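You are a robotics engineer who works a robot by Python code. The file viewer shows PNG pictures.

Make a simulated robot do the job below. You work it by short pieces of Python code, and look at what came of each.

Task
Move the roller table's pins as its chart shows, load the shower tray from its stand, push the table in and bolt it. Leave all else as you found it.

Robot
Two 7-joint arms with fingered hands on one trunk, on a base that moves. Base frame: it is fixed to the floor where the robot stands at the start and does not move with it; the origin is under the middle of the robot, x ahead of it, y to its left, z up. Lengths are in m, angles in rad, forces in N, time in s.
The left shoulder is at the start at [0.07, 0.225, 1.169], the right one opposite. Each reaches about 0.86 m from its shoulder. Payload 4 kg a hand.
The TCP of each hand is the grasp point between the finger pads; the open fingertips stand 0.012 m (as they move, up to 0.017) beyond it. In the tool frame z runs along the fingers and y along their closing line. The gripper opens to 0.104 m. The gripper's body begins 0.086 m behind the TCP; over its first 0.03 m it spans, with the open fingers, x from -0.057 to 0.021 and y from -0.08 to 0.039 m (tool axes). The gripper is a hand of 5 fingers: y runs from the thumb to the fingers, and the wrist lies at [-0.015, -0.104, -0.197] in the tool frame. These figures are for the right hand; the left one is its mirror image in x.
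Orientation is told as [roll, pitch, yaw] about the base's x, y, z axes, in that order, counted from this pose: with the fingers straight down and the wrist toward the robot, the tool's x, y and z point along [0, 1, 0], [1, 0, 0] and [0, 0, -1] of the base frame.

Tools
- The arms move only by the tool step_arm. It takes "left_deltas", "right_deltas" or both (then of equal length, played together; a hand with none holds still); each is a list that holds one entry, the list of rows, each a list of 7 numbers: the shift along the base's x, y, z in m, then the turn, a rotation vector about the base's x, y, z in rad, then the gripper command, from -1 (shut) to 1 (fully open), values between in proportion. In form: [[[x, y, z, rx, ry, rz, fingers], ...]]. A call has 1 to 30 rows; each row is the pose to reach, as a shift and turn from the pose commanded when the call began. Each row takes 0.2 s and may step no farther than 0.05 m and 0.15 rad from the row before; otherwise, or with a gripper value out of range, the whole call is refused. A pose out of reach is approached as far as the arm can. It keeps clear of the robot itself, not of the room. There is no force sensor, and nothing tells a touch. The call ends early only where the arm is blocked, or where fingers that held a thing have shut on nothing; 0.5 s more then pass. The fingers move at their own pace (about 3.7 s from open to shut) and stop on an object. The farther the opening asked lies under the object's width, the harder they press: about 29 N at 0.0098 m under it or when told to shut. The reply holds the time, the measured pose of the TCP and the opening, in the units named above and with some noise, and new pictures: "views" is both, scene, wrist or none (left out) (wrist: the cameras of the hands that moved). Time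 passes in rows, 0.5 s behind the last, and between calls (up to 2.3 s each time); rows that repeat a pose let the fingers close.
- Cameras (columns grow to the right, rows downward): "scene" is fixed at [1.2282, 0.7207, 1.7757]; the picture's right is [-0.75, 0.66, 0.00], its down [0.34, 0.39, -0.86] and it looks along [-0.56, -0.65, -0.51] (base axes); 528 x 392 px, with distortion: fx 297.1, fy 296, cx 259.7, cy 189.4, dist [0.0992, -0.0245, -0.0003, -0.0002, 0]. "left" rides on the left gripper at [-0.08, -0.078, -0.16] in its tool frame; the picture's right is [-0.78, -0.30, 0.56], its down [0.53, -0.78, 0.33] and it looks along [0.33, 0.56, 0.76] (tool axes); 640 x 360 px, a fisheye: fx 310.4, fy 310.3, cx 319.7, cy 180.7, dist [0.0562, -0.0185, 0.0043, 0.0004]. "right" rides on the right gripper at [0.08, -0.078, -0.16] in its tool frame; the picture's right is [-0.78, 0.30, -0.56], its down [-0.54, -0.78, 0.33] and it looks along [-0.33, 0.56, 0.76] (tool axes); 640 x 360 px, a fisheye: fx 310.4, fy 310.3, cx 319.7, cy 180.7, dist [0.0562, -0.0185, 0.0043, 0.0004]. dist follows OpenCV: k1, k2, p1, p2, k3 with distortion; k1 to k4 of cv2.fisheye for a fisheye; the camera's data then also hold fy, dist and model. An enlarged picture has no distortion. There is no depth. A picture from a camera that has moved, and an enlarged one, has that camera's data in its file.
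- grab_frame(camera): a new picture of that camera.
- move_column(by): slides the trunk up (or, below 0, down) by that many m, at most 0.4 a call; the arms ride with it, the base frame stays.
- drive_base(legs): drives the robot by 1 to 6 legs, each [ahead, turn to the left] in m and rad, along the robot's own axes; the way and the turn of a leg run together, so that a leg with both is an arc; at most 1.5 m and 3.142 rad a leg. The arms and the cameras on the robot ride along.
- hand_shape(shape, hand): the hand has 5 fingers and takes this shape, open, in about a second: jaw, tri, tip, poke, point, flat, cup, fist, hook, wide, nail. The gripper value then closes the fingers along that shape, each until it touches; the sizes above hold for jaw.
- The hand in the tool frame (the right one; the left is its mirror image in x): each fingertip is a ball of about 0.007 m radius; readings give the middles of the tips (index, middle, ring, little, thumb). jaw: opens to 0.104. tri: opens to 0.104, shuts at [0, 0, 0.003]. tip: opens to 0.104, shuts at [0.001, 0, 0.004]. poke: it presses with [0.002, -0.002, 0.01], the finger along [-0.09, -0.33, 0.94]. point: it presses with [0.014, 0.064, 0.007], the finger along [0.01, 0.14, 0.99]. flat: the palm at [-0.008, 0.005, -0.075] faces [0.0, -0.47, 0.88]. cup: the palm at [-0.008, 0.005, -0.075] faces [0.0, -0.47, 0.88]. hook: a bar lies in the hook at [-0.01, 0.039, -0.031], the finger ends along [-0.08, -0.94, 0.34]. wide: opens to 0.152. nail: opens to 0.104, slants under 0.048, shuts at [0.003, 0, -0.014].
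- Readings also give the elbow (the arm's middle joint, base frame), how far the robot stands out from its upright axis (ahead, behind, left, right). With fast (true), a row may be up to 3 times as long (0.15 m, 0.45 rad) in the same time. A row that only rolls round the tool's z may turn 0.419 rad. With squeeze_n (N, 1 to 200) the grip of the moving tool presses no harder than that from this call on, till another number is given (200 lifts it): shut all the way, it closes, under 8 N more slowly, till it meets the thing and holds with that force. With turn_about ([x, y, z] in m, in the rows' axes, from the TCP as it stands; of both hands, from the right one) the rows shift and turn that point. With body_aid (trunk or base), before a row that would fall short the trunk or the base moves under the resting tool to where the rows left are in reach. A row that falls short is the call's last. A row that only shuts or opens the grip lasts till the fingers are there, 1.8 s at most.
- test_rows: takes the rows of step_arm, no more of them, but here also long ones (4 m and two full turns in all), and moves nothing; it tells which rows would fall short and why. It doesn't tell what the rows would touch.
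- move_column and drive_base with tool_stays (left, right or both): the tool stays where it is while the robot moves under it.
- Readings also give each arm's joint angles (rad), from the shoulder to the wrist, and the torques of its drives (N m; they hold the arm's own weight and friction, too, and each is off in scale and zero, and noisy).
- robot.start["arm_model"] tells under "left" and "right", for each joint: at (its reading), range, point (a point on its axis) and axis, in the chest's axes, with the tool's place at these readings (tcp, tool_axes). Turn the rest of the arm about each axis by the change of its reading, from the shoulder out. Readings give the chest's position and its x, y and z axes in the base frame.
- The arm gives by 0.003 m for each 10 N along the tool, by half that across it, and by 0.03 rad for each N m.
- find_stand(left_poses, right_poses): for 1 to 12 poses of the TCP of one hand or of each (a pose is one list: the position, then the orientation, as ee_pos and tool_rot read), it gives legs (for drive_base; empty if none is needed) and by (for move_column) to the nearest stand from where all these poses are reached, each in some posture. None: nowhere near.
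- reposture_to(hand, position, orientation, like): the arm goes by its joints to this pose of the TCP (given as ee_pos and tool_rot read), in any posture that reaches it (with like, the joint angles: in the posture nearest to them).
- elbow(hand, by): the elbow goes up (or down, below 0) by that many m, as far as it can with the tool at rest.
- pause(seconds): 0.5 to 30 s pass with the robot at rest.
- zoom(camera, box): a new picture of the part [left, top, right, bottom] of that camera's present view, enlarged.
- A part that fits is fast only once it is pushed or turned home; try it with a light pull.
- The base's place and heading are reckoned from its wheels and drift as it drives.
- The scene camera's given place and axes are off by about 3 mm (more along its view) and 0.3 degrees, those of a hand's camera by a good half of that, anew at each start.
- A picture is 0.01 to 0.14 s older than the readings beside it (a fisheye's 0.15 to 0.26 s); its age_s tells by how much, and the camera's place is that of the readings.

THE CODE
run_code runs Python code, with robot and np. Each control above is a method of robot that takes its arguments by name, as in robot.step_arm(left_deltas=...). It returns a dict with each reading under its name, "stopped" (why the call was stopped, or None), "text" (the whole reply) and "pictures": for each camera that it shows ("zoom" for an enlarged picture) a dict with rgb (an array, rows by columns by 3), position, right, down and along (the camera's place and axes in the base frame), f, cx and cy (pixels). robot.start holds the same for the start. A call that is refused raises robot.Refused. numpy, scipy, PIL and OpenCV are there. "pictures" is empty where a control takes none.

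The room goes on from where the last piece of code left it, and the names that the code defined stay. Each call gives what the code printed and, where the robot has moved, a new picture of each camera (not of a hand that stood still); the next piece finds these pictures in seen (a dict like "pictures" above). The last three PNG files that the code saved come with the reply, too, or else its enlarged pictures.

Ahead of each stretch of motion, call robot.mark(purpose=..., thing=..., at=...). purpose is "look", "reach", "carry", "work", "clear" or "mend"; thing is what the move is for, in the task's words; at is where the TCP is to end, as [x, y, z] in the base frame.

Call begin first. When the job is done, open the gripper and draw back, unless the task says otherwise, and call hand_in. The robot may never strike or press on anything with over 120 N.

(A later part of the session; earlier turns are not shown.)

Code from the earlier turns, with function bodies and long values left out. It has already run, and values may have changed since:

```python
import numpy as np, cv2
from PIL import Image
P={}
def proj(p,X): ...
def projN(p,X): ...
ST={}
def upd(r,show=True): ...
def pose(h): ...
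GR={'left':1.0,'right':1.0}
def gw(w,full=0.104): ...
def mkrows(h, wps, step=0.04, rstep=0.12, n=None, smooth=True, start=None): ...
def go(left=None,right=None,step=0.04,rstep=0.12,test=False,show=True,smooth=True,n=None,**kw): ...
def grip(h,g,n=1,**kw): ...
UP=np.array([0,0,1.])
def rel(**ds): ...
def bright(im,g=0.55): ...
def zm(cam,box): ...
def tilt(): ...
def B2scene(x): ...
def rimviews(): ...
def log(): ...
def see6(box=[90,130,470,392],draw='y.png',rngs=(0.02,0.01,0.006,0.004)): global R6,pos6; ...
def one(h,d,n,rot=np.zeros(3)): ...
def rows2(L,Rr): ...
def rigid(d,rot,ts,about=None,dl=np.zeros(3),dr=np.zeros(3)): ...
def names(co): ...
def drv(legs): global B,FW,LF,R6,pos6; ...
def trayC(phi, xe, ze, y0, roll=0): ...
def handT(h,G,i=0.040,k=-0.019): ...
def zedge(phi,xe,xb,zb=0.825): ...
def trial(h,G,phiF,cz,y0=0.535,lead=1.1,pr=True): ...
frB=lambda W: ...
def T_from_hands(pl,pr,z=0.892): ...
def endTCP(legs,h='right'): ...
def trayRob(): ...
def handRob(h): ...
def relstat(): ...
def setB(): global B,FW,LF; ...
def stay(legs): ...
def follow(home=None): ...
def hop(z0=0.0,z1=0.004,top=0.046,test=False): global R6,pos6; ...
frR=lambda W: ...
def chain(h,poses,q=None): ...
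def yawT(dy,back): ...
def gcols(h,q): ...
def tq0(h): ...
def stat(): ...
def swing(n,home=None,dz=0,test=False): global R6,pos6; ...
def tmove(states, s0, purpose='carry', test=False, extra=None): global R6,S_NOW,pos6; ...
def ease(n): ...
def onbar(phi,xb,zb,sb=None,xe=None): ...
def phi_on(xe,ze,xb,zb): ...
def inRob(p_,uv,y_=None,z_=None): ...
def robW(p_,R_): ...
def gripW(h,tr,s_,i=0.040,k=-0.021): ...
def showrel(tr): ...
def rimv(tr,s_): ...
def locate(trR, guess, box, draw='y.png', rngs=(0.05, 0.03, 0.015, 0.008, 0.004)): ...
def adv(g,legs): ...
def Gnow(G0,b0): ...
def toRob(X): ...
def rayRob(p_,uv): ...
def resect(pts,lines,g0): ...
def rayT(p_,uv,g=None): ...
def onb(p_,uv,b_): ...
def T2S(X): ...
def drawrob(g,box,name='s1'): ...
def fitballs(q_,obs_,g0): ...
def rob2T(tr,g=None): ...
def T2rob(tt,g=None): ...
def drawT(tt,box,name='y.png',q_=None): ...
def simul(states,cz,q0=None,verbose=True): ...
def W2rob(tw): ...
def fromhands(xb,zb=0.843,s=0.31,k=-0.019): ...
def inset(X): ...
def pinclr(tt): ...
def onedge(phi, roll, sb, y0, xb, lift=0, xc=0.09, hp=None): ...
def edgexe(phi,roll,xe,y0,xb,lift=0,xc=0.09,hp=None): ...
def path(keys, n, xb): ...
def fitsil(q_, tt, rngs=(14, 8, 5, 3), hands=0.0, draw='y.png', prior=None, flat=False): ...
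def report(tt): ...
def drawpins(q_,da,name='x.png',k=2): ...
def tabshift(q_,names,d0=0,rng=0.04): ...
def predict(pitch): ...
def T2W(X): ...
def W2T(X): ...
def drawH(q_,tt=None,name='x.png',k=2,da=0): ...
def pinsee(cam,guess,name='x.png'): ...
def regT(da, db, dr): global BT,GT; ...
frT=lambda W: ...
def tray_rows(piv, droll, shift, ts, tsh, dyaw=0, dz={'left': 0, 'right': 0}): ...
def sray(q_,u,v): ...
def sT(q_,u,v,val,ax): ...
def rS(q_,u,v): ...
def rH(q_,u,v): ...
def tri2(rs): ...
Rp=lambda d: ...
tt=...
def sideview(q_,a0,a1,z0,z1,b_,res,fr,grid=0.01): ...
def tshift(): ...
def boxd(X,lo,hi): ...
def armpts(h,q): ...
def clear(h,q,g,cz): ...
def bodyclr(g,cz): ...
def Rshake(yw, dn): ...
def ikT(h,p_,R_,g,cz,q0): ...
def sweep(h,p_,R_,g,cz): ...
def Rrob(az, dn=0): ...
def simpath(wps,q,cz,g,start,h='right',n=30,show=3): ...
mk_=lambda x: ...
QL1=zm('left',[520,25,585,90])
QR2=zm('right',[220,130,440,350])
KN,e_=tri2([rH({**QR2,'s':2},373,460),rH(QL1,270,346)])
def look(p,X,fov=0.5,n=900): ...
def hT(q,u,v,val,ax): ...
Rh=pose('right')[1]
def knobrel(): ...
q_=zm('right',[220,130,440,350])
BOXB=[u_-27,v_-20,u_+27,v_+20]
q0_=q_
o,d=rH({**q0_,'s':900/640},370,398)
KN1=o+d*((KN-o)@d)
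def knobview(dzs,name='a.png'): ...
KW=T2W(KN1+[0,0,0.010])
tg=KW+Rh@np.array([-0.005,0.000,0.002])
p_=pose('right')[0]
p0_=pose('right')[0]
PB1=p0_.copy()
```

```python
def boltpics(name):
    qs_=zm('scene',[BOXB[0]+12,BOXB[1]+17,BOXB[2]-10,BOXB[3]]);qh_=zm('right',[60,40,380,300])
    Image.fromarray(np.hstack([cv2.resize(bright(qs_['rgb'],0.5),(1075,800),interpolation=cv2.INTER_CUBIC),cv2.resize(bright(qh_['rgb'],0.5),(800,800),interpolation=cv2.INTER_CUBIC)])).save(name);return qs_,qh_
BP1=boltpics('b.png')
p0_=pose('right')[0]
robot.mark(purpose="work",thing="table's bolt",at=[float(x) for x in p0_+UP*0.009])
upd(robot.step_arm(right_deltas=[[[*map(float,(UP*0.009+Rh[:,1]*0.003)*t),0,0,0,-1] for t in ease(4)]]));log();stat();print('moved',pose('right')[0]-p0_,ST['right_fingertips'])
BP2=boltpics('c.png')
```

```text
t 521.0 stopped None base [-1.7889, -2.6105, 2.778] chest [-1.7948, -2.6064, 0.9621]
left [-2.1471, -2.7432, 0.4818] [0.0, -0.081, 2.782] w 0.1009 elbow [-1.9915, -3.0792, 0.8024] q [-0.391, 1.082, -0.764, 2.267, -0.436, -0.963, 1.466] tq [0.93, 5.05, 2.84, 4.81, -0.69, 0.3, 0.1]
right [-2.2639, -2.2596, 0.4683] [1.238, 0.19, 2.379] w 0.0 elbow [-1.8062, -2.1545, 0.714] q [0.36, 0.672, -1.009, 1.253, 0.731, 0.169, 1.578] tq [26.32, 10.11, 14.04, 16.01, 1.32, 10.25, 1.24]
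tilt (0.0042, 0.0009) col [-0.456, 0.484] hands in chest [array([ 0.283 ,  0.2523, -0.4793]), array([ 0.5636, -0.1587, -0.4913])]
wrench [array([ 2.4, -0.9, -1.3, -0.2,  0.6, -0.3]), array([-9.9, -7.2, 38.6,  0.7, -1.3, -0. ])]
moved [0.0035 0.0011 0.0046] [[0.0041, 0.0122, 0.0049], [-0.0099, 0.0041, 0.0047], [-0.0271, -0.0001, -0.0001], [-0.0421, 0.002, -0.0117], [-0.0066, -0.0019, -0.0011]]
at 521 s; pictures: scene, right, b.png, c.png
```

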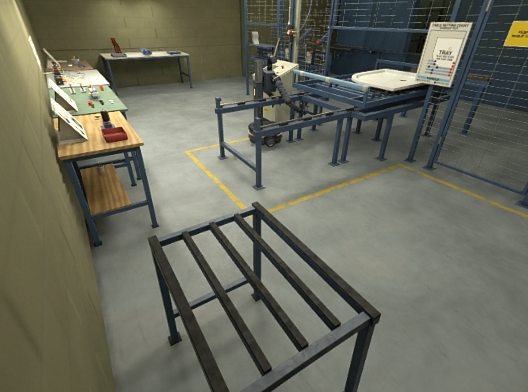

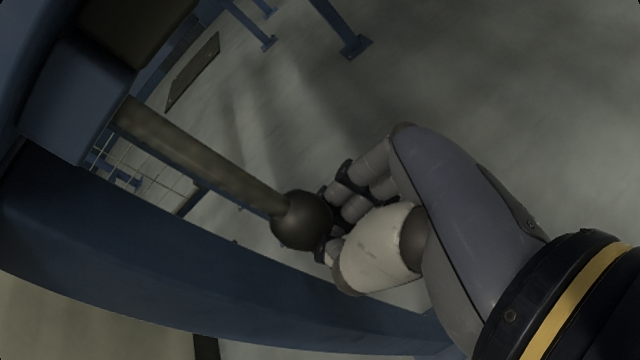

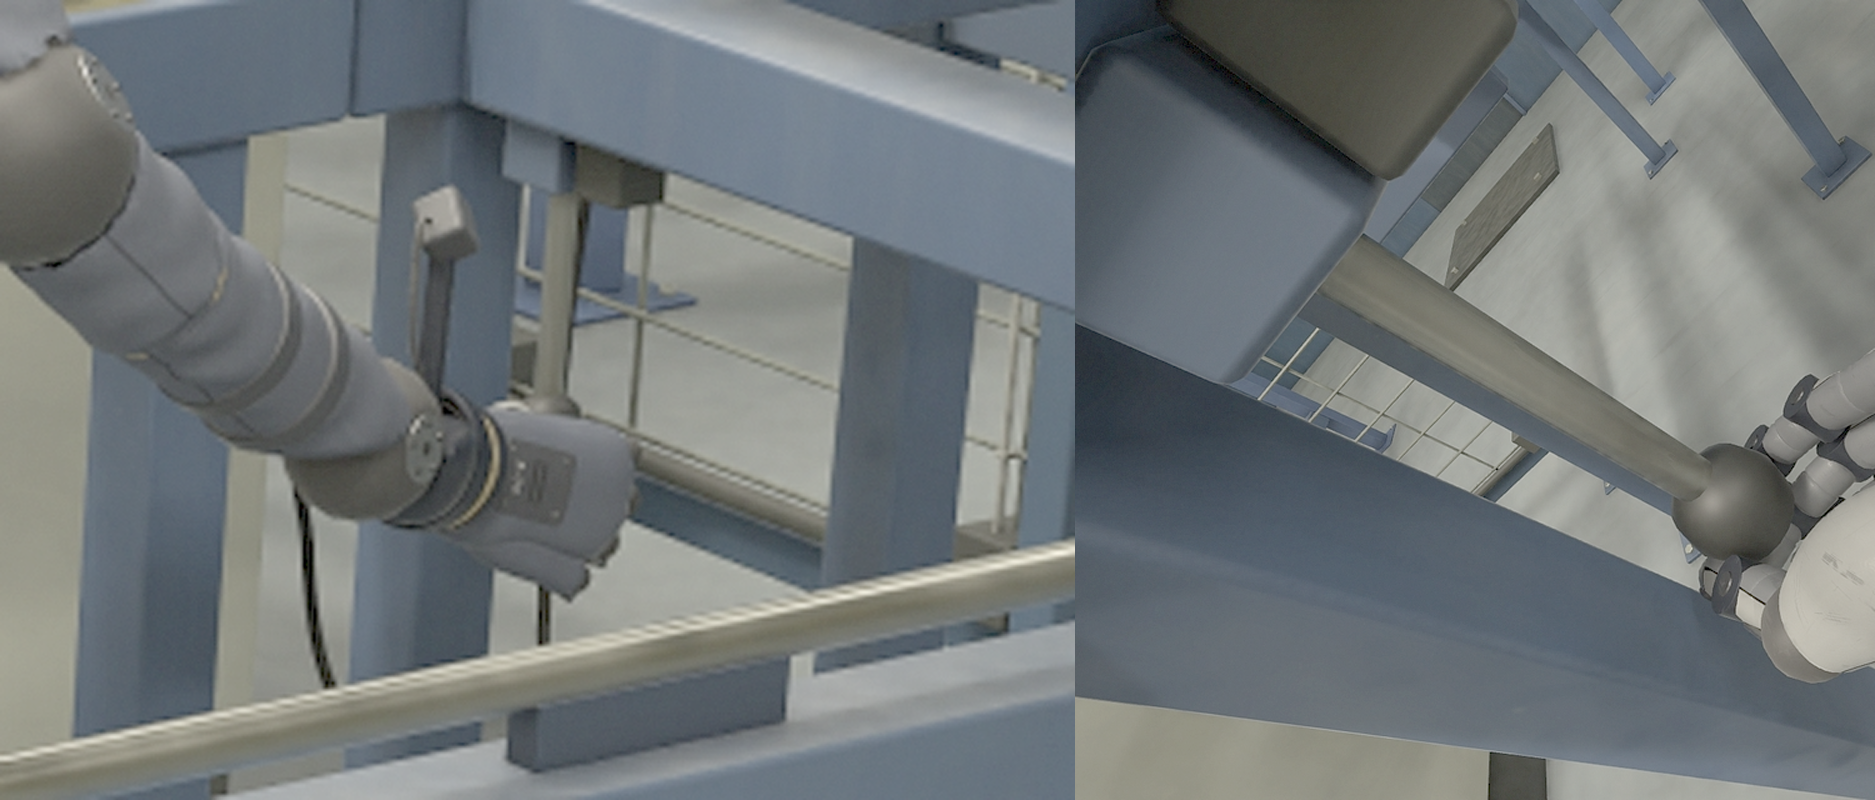

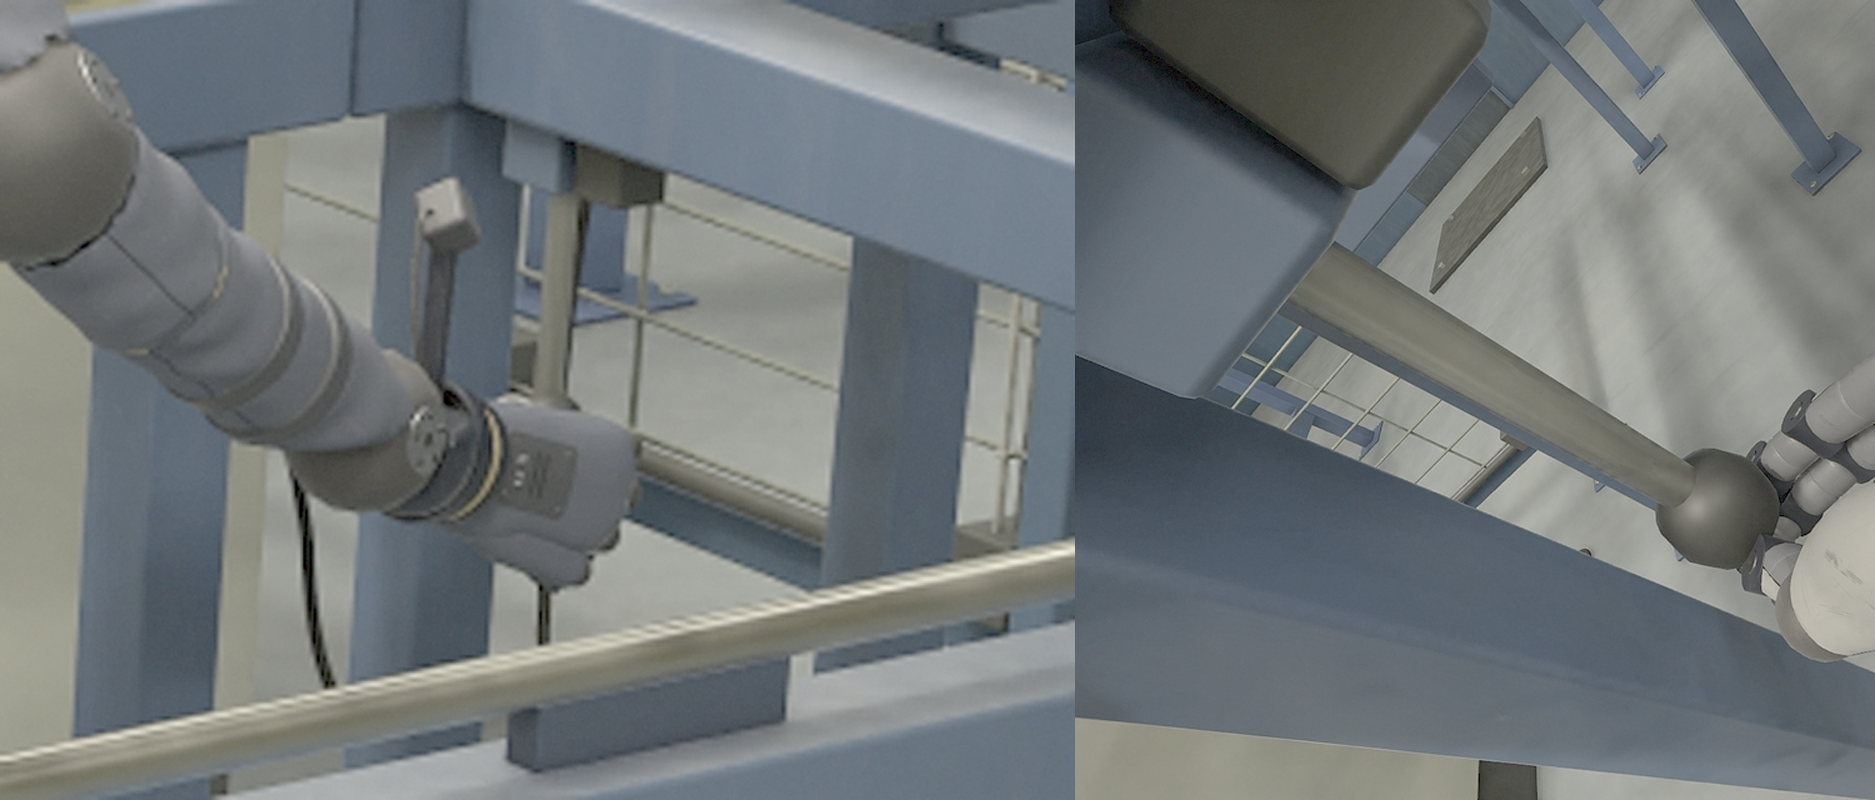

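```python
pc=PB1+np.array([-0.0004,0.0052,0.0016])+UP*0.037+Rh[:,1]*0.003   # commanded place
endp=T2W([-0.729,-0.956,0.531])
rows=mkrows('right',[(pc-UP*0.036,Rh,-1),(pc-UP*0.036+(endp-pc)*[0.4,0.4,0],Rh,0.0),(endp,Rh,1.0)],0.02,0.12,None,True,start=(pc,Rh))
robot.mark(purpose="clear",thing="table's bolt",at=[float(x) for x in endp])
upd(robot.step_arm(right_deltas=[rows]));GR['right']=1.0;log();stat();print(W2T(pose('right')[0]))
BP3=boltpics('b.png')
QT2=zm('right',[0,0,130,130]);Image.fromarray(bright(QT2['rgb'],0.45)).resize((1100,1100),Image.LANCZOS).save('a.png');print(tshift())
```

```text
t 524.1 stopped None base [-1.7889, -2.6105, 2.778] chest [-1.7915, -2.6083, 0.961]
left [-2.1441, -2.7443, 0.4816] [0.0, -0.082, 2.783] w 0.1009 elbow [-1.9915, -3.0792, 0.8024] q [-0.391, 1.08, -0.766, 2.264, -0.438, -0.963, 1.466] tq [0.95, 4.9, 2.91, 5.02, -0.68, 0.25, 0.1]
right [-2.1282, -2.2012, 0.5326] [1.262, 0.163, 2.378] w 0.0939 elbow [-1.6874, -2.1032, 0.7925] q [-0.002, 1.086, -0.822, 1.646, 0.871, 0.316, 1.511] tq [5.56, 16.09, 3.66, 3.4, -0.15, 1.51, -0.07]
tilt (0.0001, 0.0) col [-0.456, 0.484] hands in chest [array([ 0.2817,  0.252 , -0.4794]), array([ 0.459 , -0.2616, -0.4283])]
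wrench [array([ 2.3, -1.2, -0.6, -0.1,  0.7, -0.2]), array([-0.6, -2.2,  1.4, -0.2, -0.1,  0.3])]
[-0.7313 -0.9586  0.5326]
{'H1': (-1.2796, 0.88), 'H2': (-1.2819, 0.9), 'H3': (-1.2831, 0.95)}
at 526 s; pictures: scene, right, b.png, a.png
```

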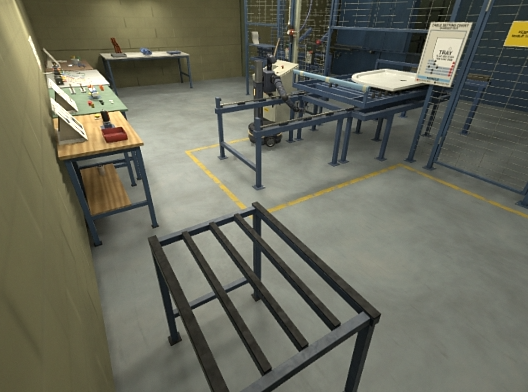

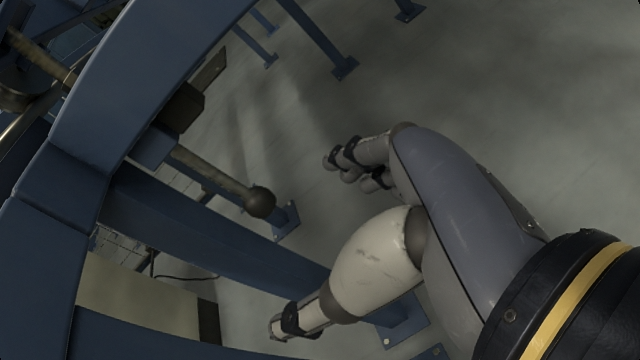

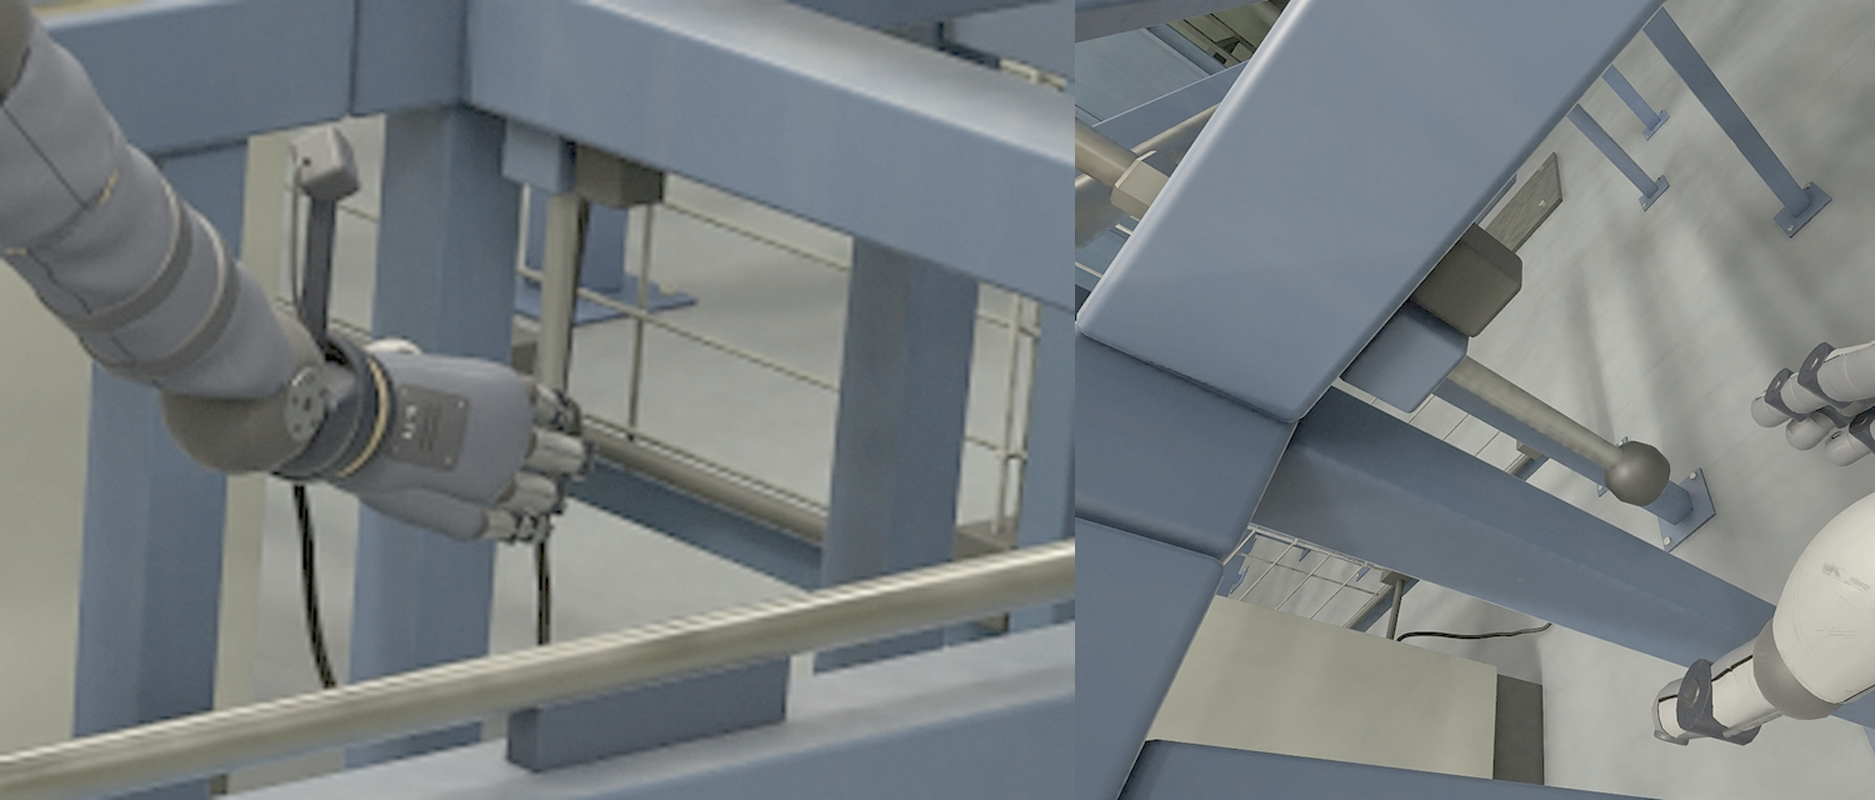

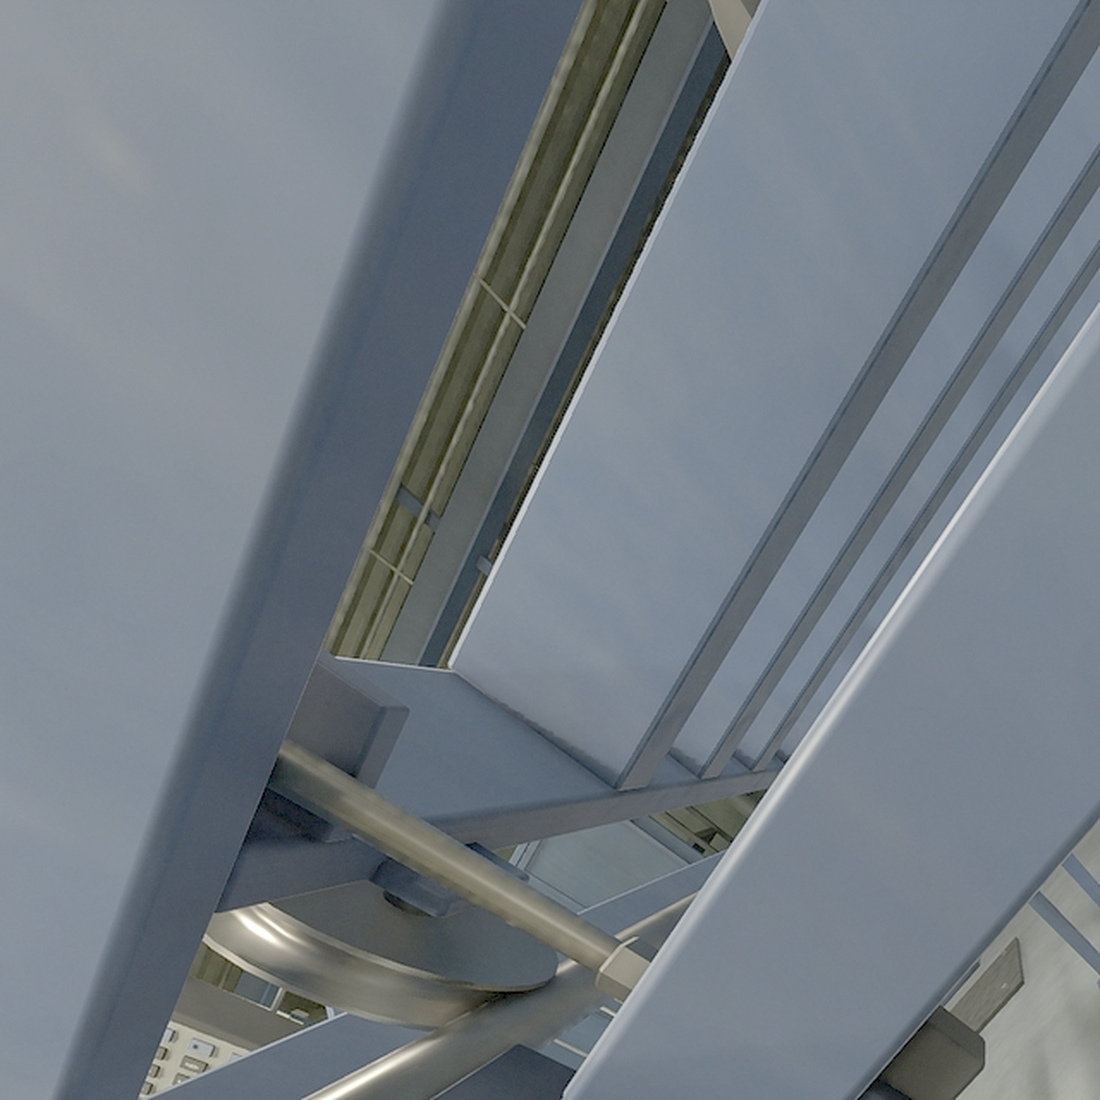

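```python
o,d=rH({**BP3[1],'s':1.25},562,474);t_=((KN1-o)[:2]@d[:2])/(d[:2]@d[:2]);print('knob',o+d*t_,'lift',(o+d*t_)[2]-0.4485)
robot.mark(purpose="clear",thing="table's bolt",at=[float(x) for x in pose('right')[0]+UP*0.34])
upd(robot.move_column(by=0.34));log();print(W2T(pose('right')[0]),[W2T(pose('right')[0]+pose('right')[1]@np.array(t)).round(3) for t in ST['right_fingertips']])
qs_=zm('scene',[BOXB[0]+12,BOXB[1]+17,BOXB[2]-10,BOXB[3]])
Image.fromarray(np.hstack([cv2.resize(bright(x['rgb'],0.5),(1075,800),interpolation=cv2.INTER_CUBIC)[:,300:800] for x in (BP1[0],qs_)])).save('b.png')
DA=np.mean([v[0] for v in tshift().values()]);print(DA)
u_,v_=proj(P['scene'],T2S([DA-0.3,-0.3,0.88]));q_=zm('scene',[u_-58,v_-43,u_+58,v_+43])
t2=fitsil(q_,(tt[0]+[DA+0.003,0,0],tt[1]),flat=True,rngs=(6,4,3));print(t2[0]-[DA,0,0]);drawpins(q_,DA)
```

```text
knob [-0.862  -1.0328  0.4828] lift 0.034258653720459886
t 530.3 stopped None base [-1.7889, -2.6105, 2.778] chest [-1.7915, -2.608, 1.3003]
left [-2.1437, -2.7433, 0.8209] [0.0, -0.082, 2.783] w 0.1009 elbow [-1.9928, -3.0769, 1.1409] q [-0.389, 1.08, -0.766, 2.264, -0.436, -0.963, 1.464] tq [0.67, 5.11, 3.06, 5.19, -0.6, 0.19, 0.09]
right [-2.1269, -2.1998, 0.8726] [1.265, 0.164, 2.376] w 0.0962 elbow [-1.6909, -2.1013, 1.1346] q [0.009, 1.089, -0.836, 1.641, 0.876, 0.323, 1.51] tq [4.79, 16.68, 4.09, 4.11, 0.06, 1.3, -0.18]
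[-0.7302 -0.957   0.8726] [array([-0.781, -0.927,  0.868]), array([-0.777, -0.925,  0.851]), array([-0.77 , -0.92 ,  0.836]), array([-0.752, -0.904,  0.828]), array([-0.683, -0.992,  0.882])]
-1.2815666666666667
n 126 res 0.13 corner [-2.3673  0.0624  0.9349] yaw -0.0047 roll 0.0001 pitch -0.0002 hands [array([ 1.7104, -1.5511, -0.114 ]), array([ 1.6418, -1.0116, -0.0623])]
[-1.0857  0.0624  0.9349]
at 531 s; pictures: scene, right, left, b.png, y.png, x.png
```

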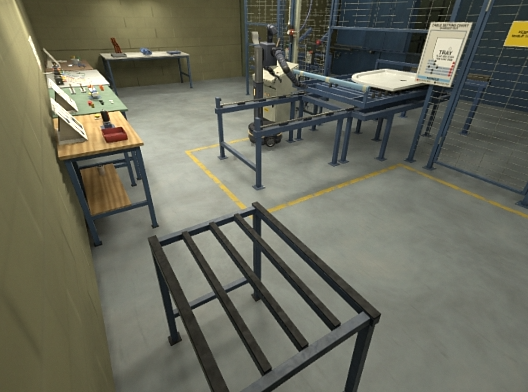

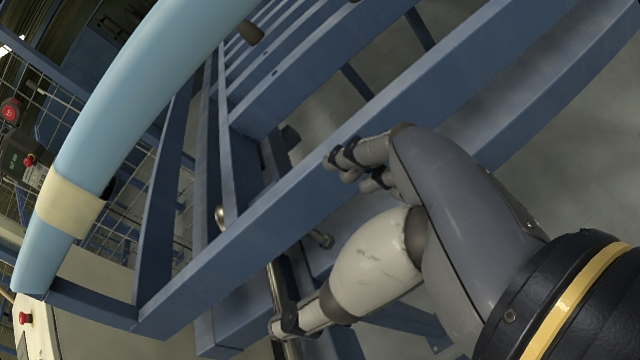

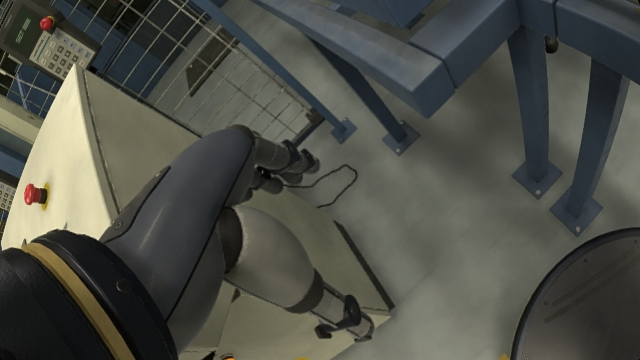

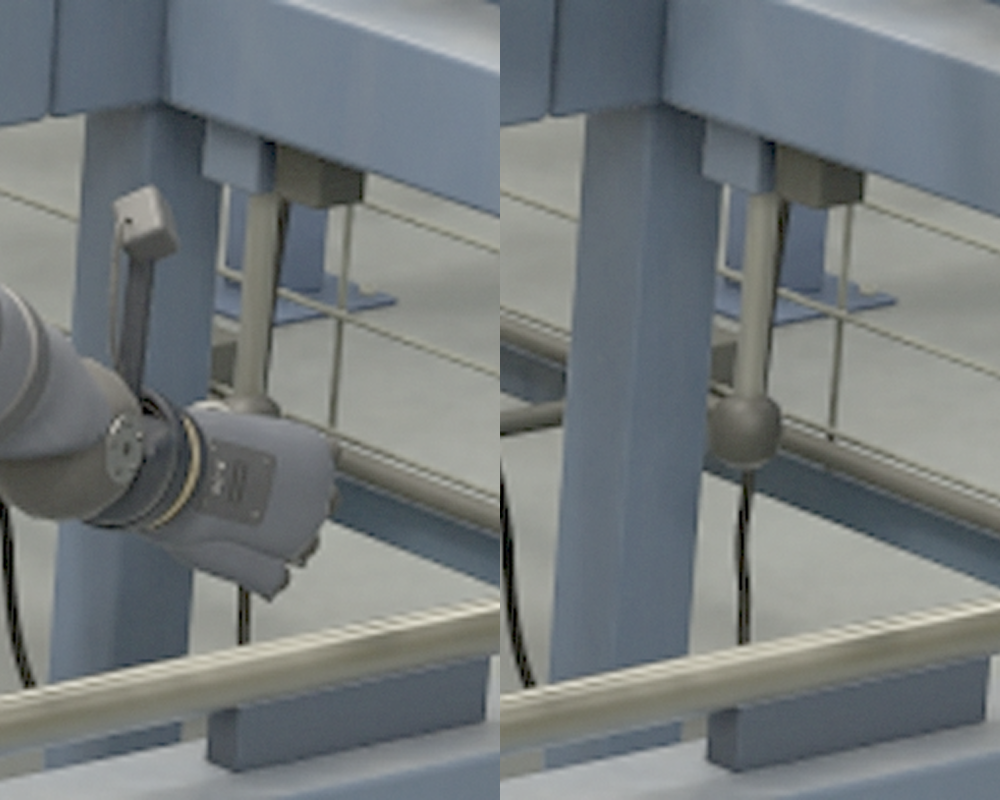

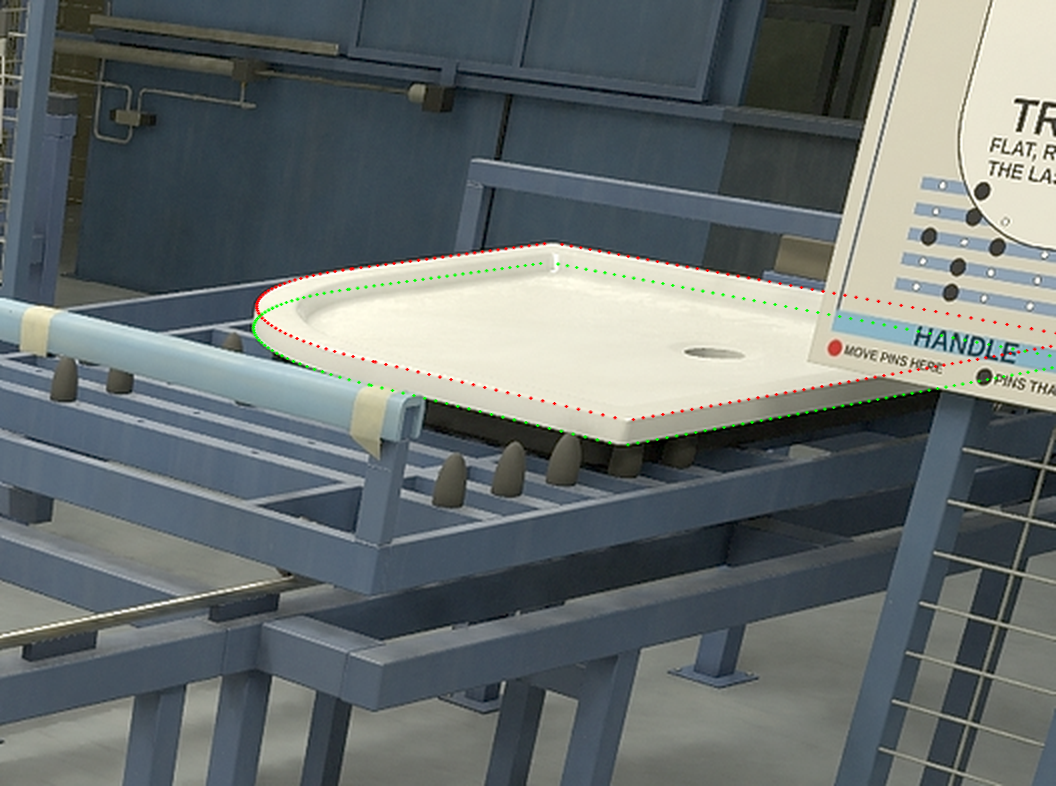

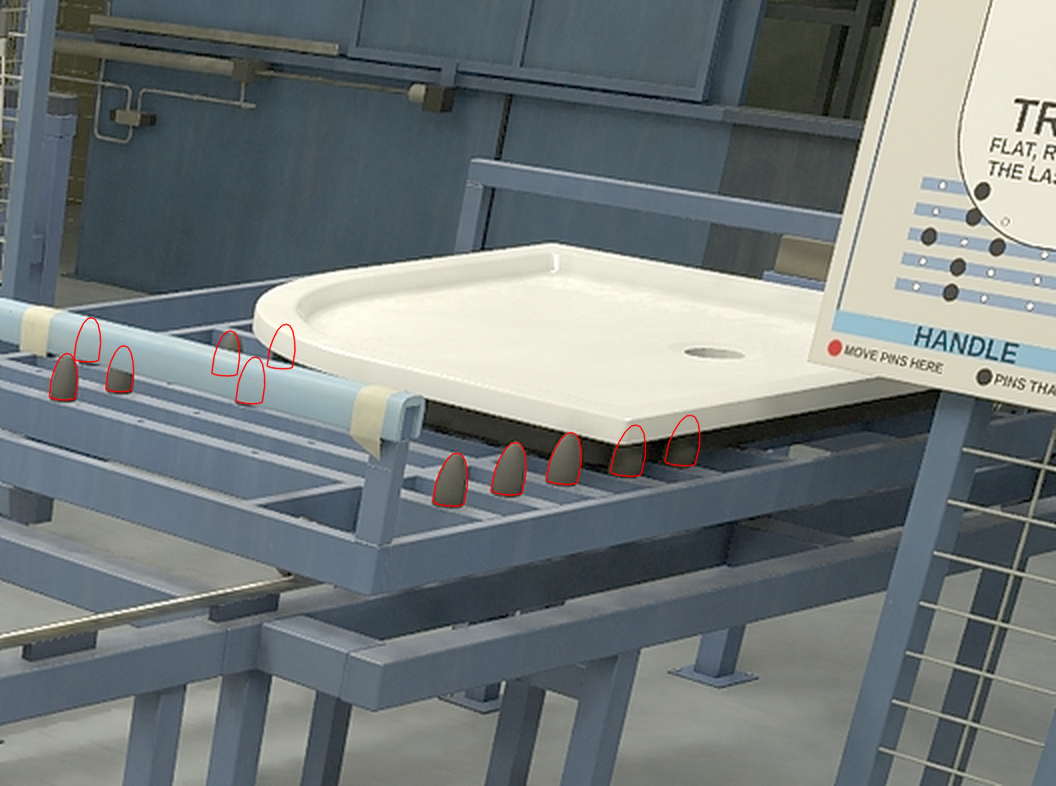

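```python
tg=T2W([-0.60,-0.93,0.89])
robot.mark(purpose="clear",thing="roller table",at=[float(x) for x in tg])
go(right=[(tg,None,1.0)],step=0.03);log();print(tshift())
Image.fromarray(bright(zm('scene',[225,35,445,200])['rgb'],0.6)).resize((1320,982),Image.LANCZOS).save('a.png')
Image.fromarray(bright(zm('scene',[20,40,190,166])['rgb'],0.8)).resize((1056,786),Image.LANCZOS).save('b.png')
Image.fromarray(bright(zm('scene',BOXB)['rgb'],0.5)).resize((1056,786),Image.LANCZOS).save('c.png')
```

```text
t 532.5 stopped None base [-1.7889, -2.6105, 2.778] chest [-1.7913, -2.608, 1.3004]
left [-2.1436, -2.7435, 0.8213] [0.0, -0.082, 2.783] w 0.1009 elbow [-1.9899, -3.0792, 1.1405] q [-0.389, 1.08, -0.764, 2.265, -0.436, -0.963, 1.464] tq [0.89, 4.78, 2.83, 4.95, -0.69, 0.27, 0.1]
right [-1.9938, -2.1946, 0.8905] [1.26, 0.161, 2.376] w 0.0962 elbow [-1.6457, -2.0819, 1.2231] q [-0.436, 1.37, -0.747, 1.796, 1.052, 0.686, 1.356] tq [2.64, 16.68, 2.32, 2.35, -0.2, 1.41, -0.08]
{'H1': (-1.2797, 0.88), 'H2': (-1.2816, 0.91), 'H3': (-1.2831, 0.95)}
at 534 s; pictures: scene, right, a.png, b.png, c.png
```

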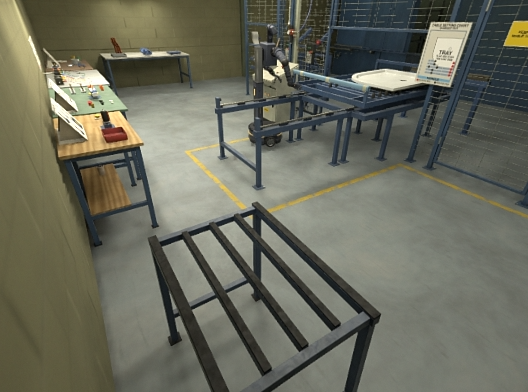

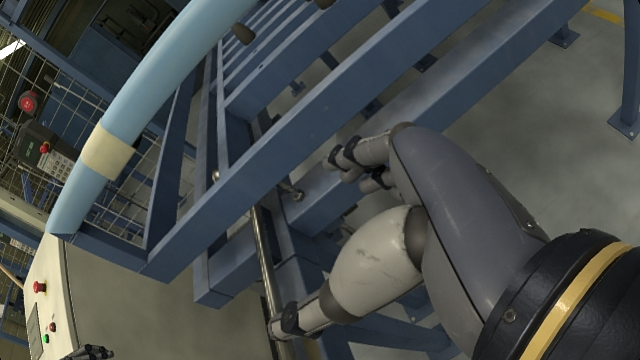

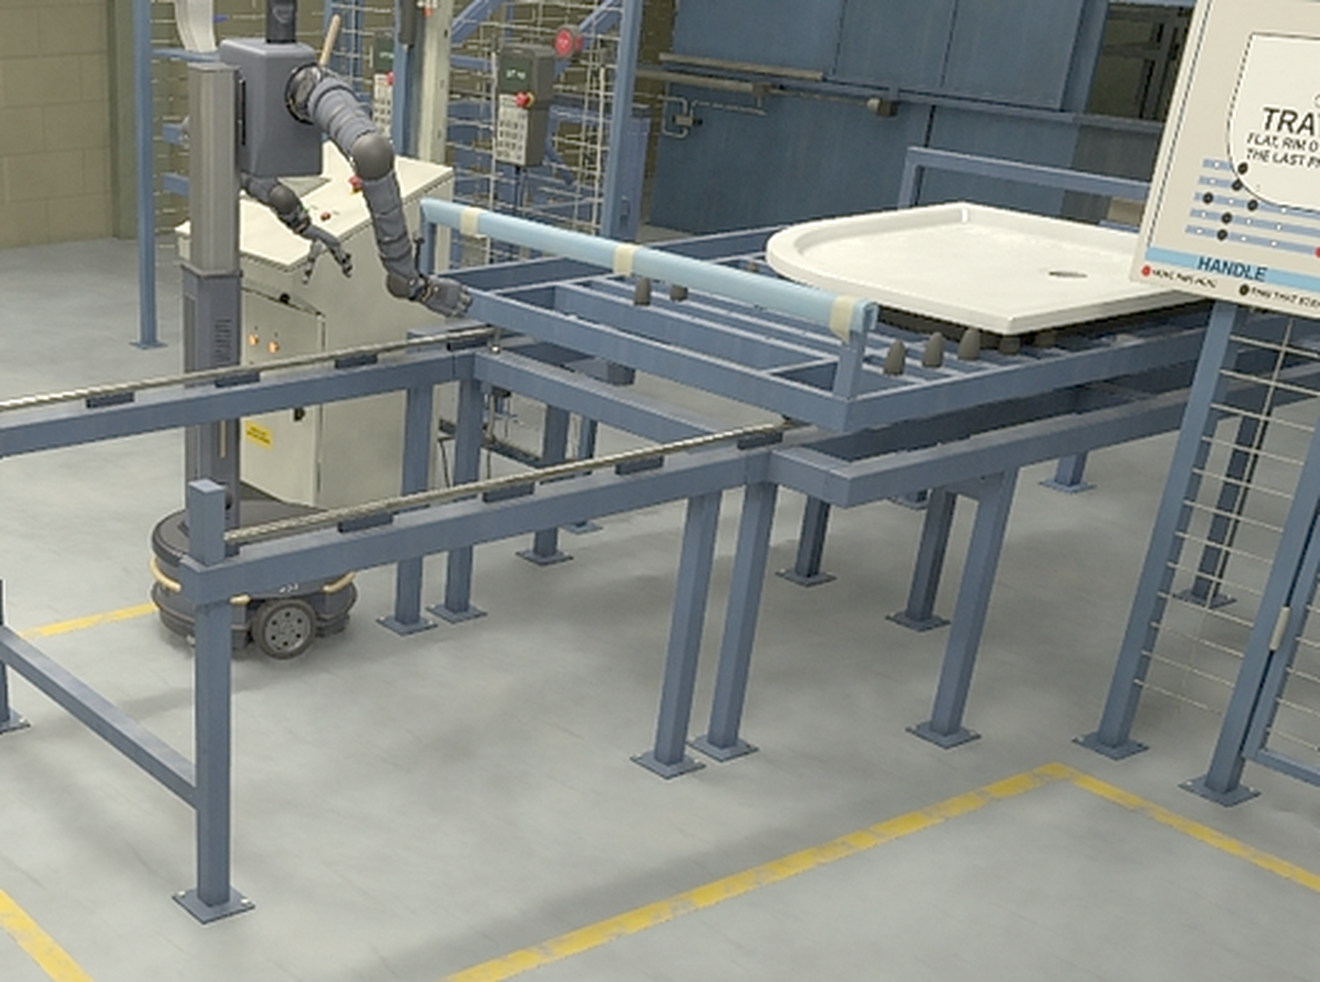

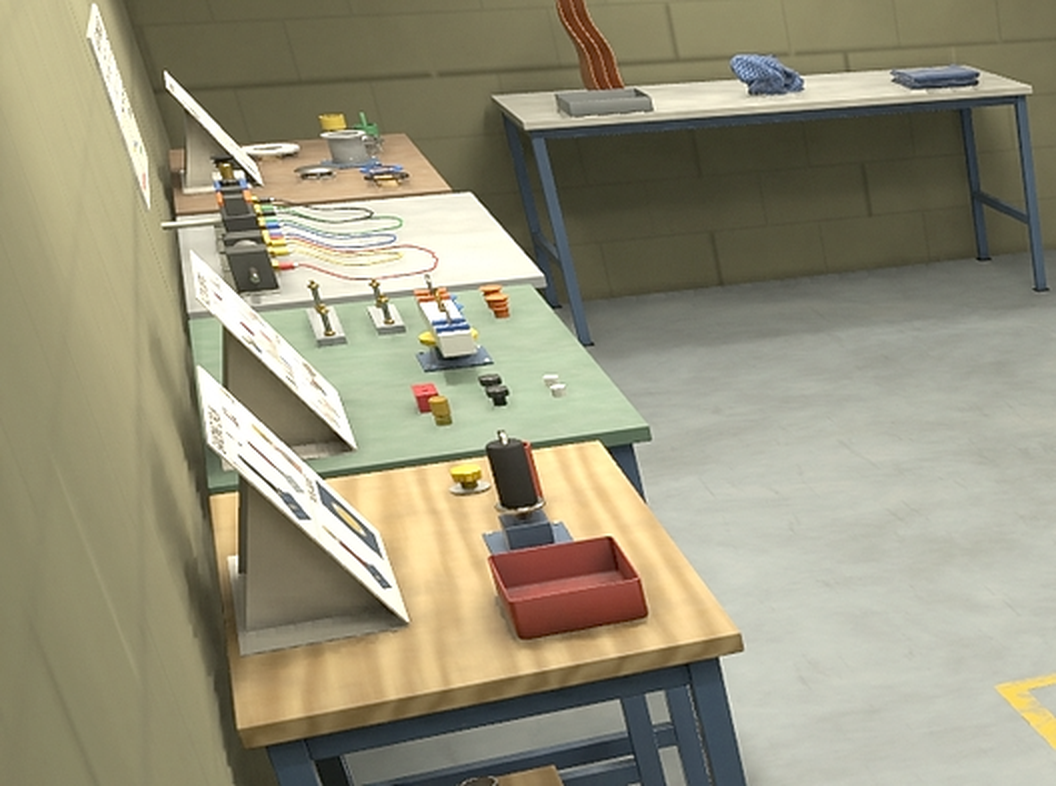

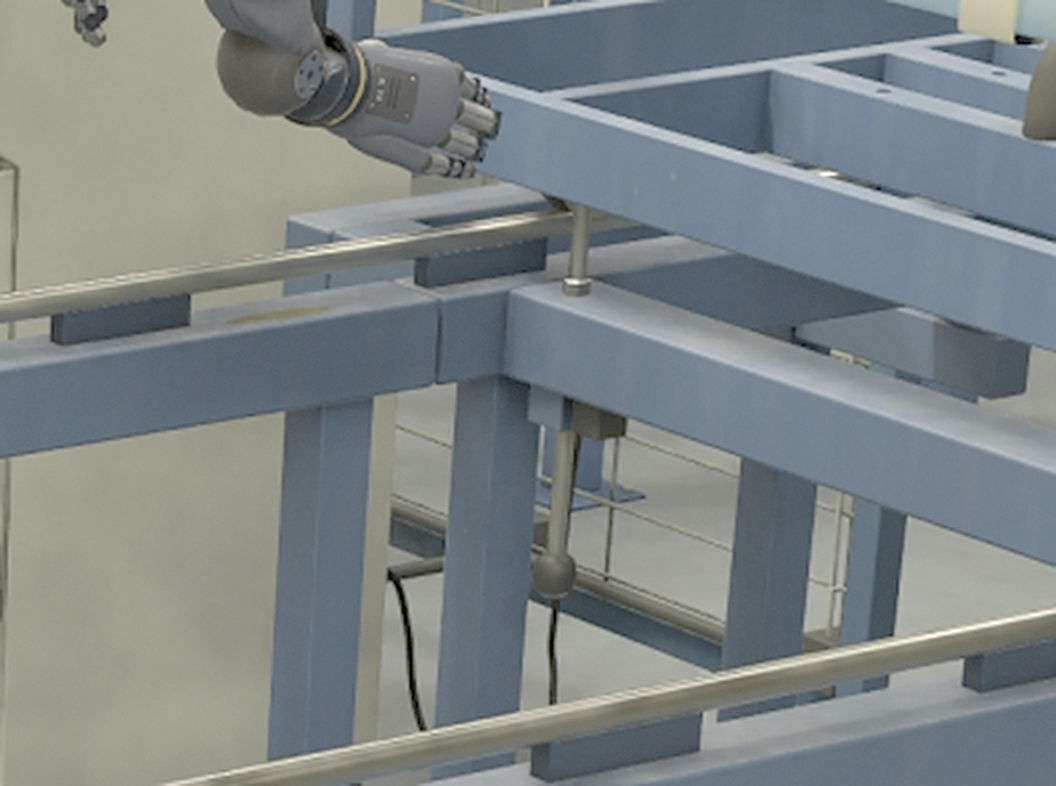

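Request:
hand_in()

```text
Handed in.
```

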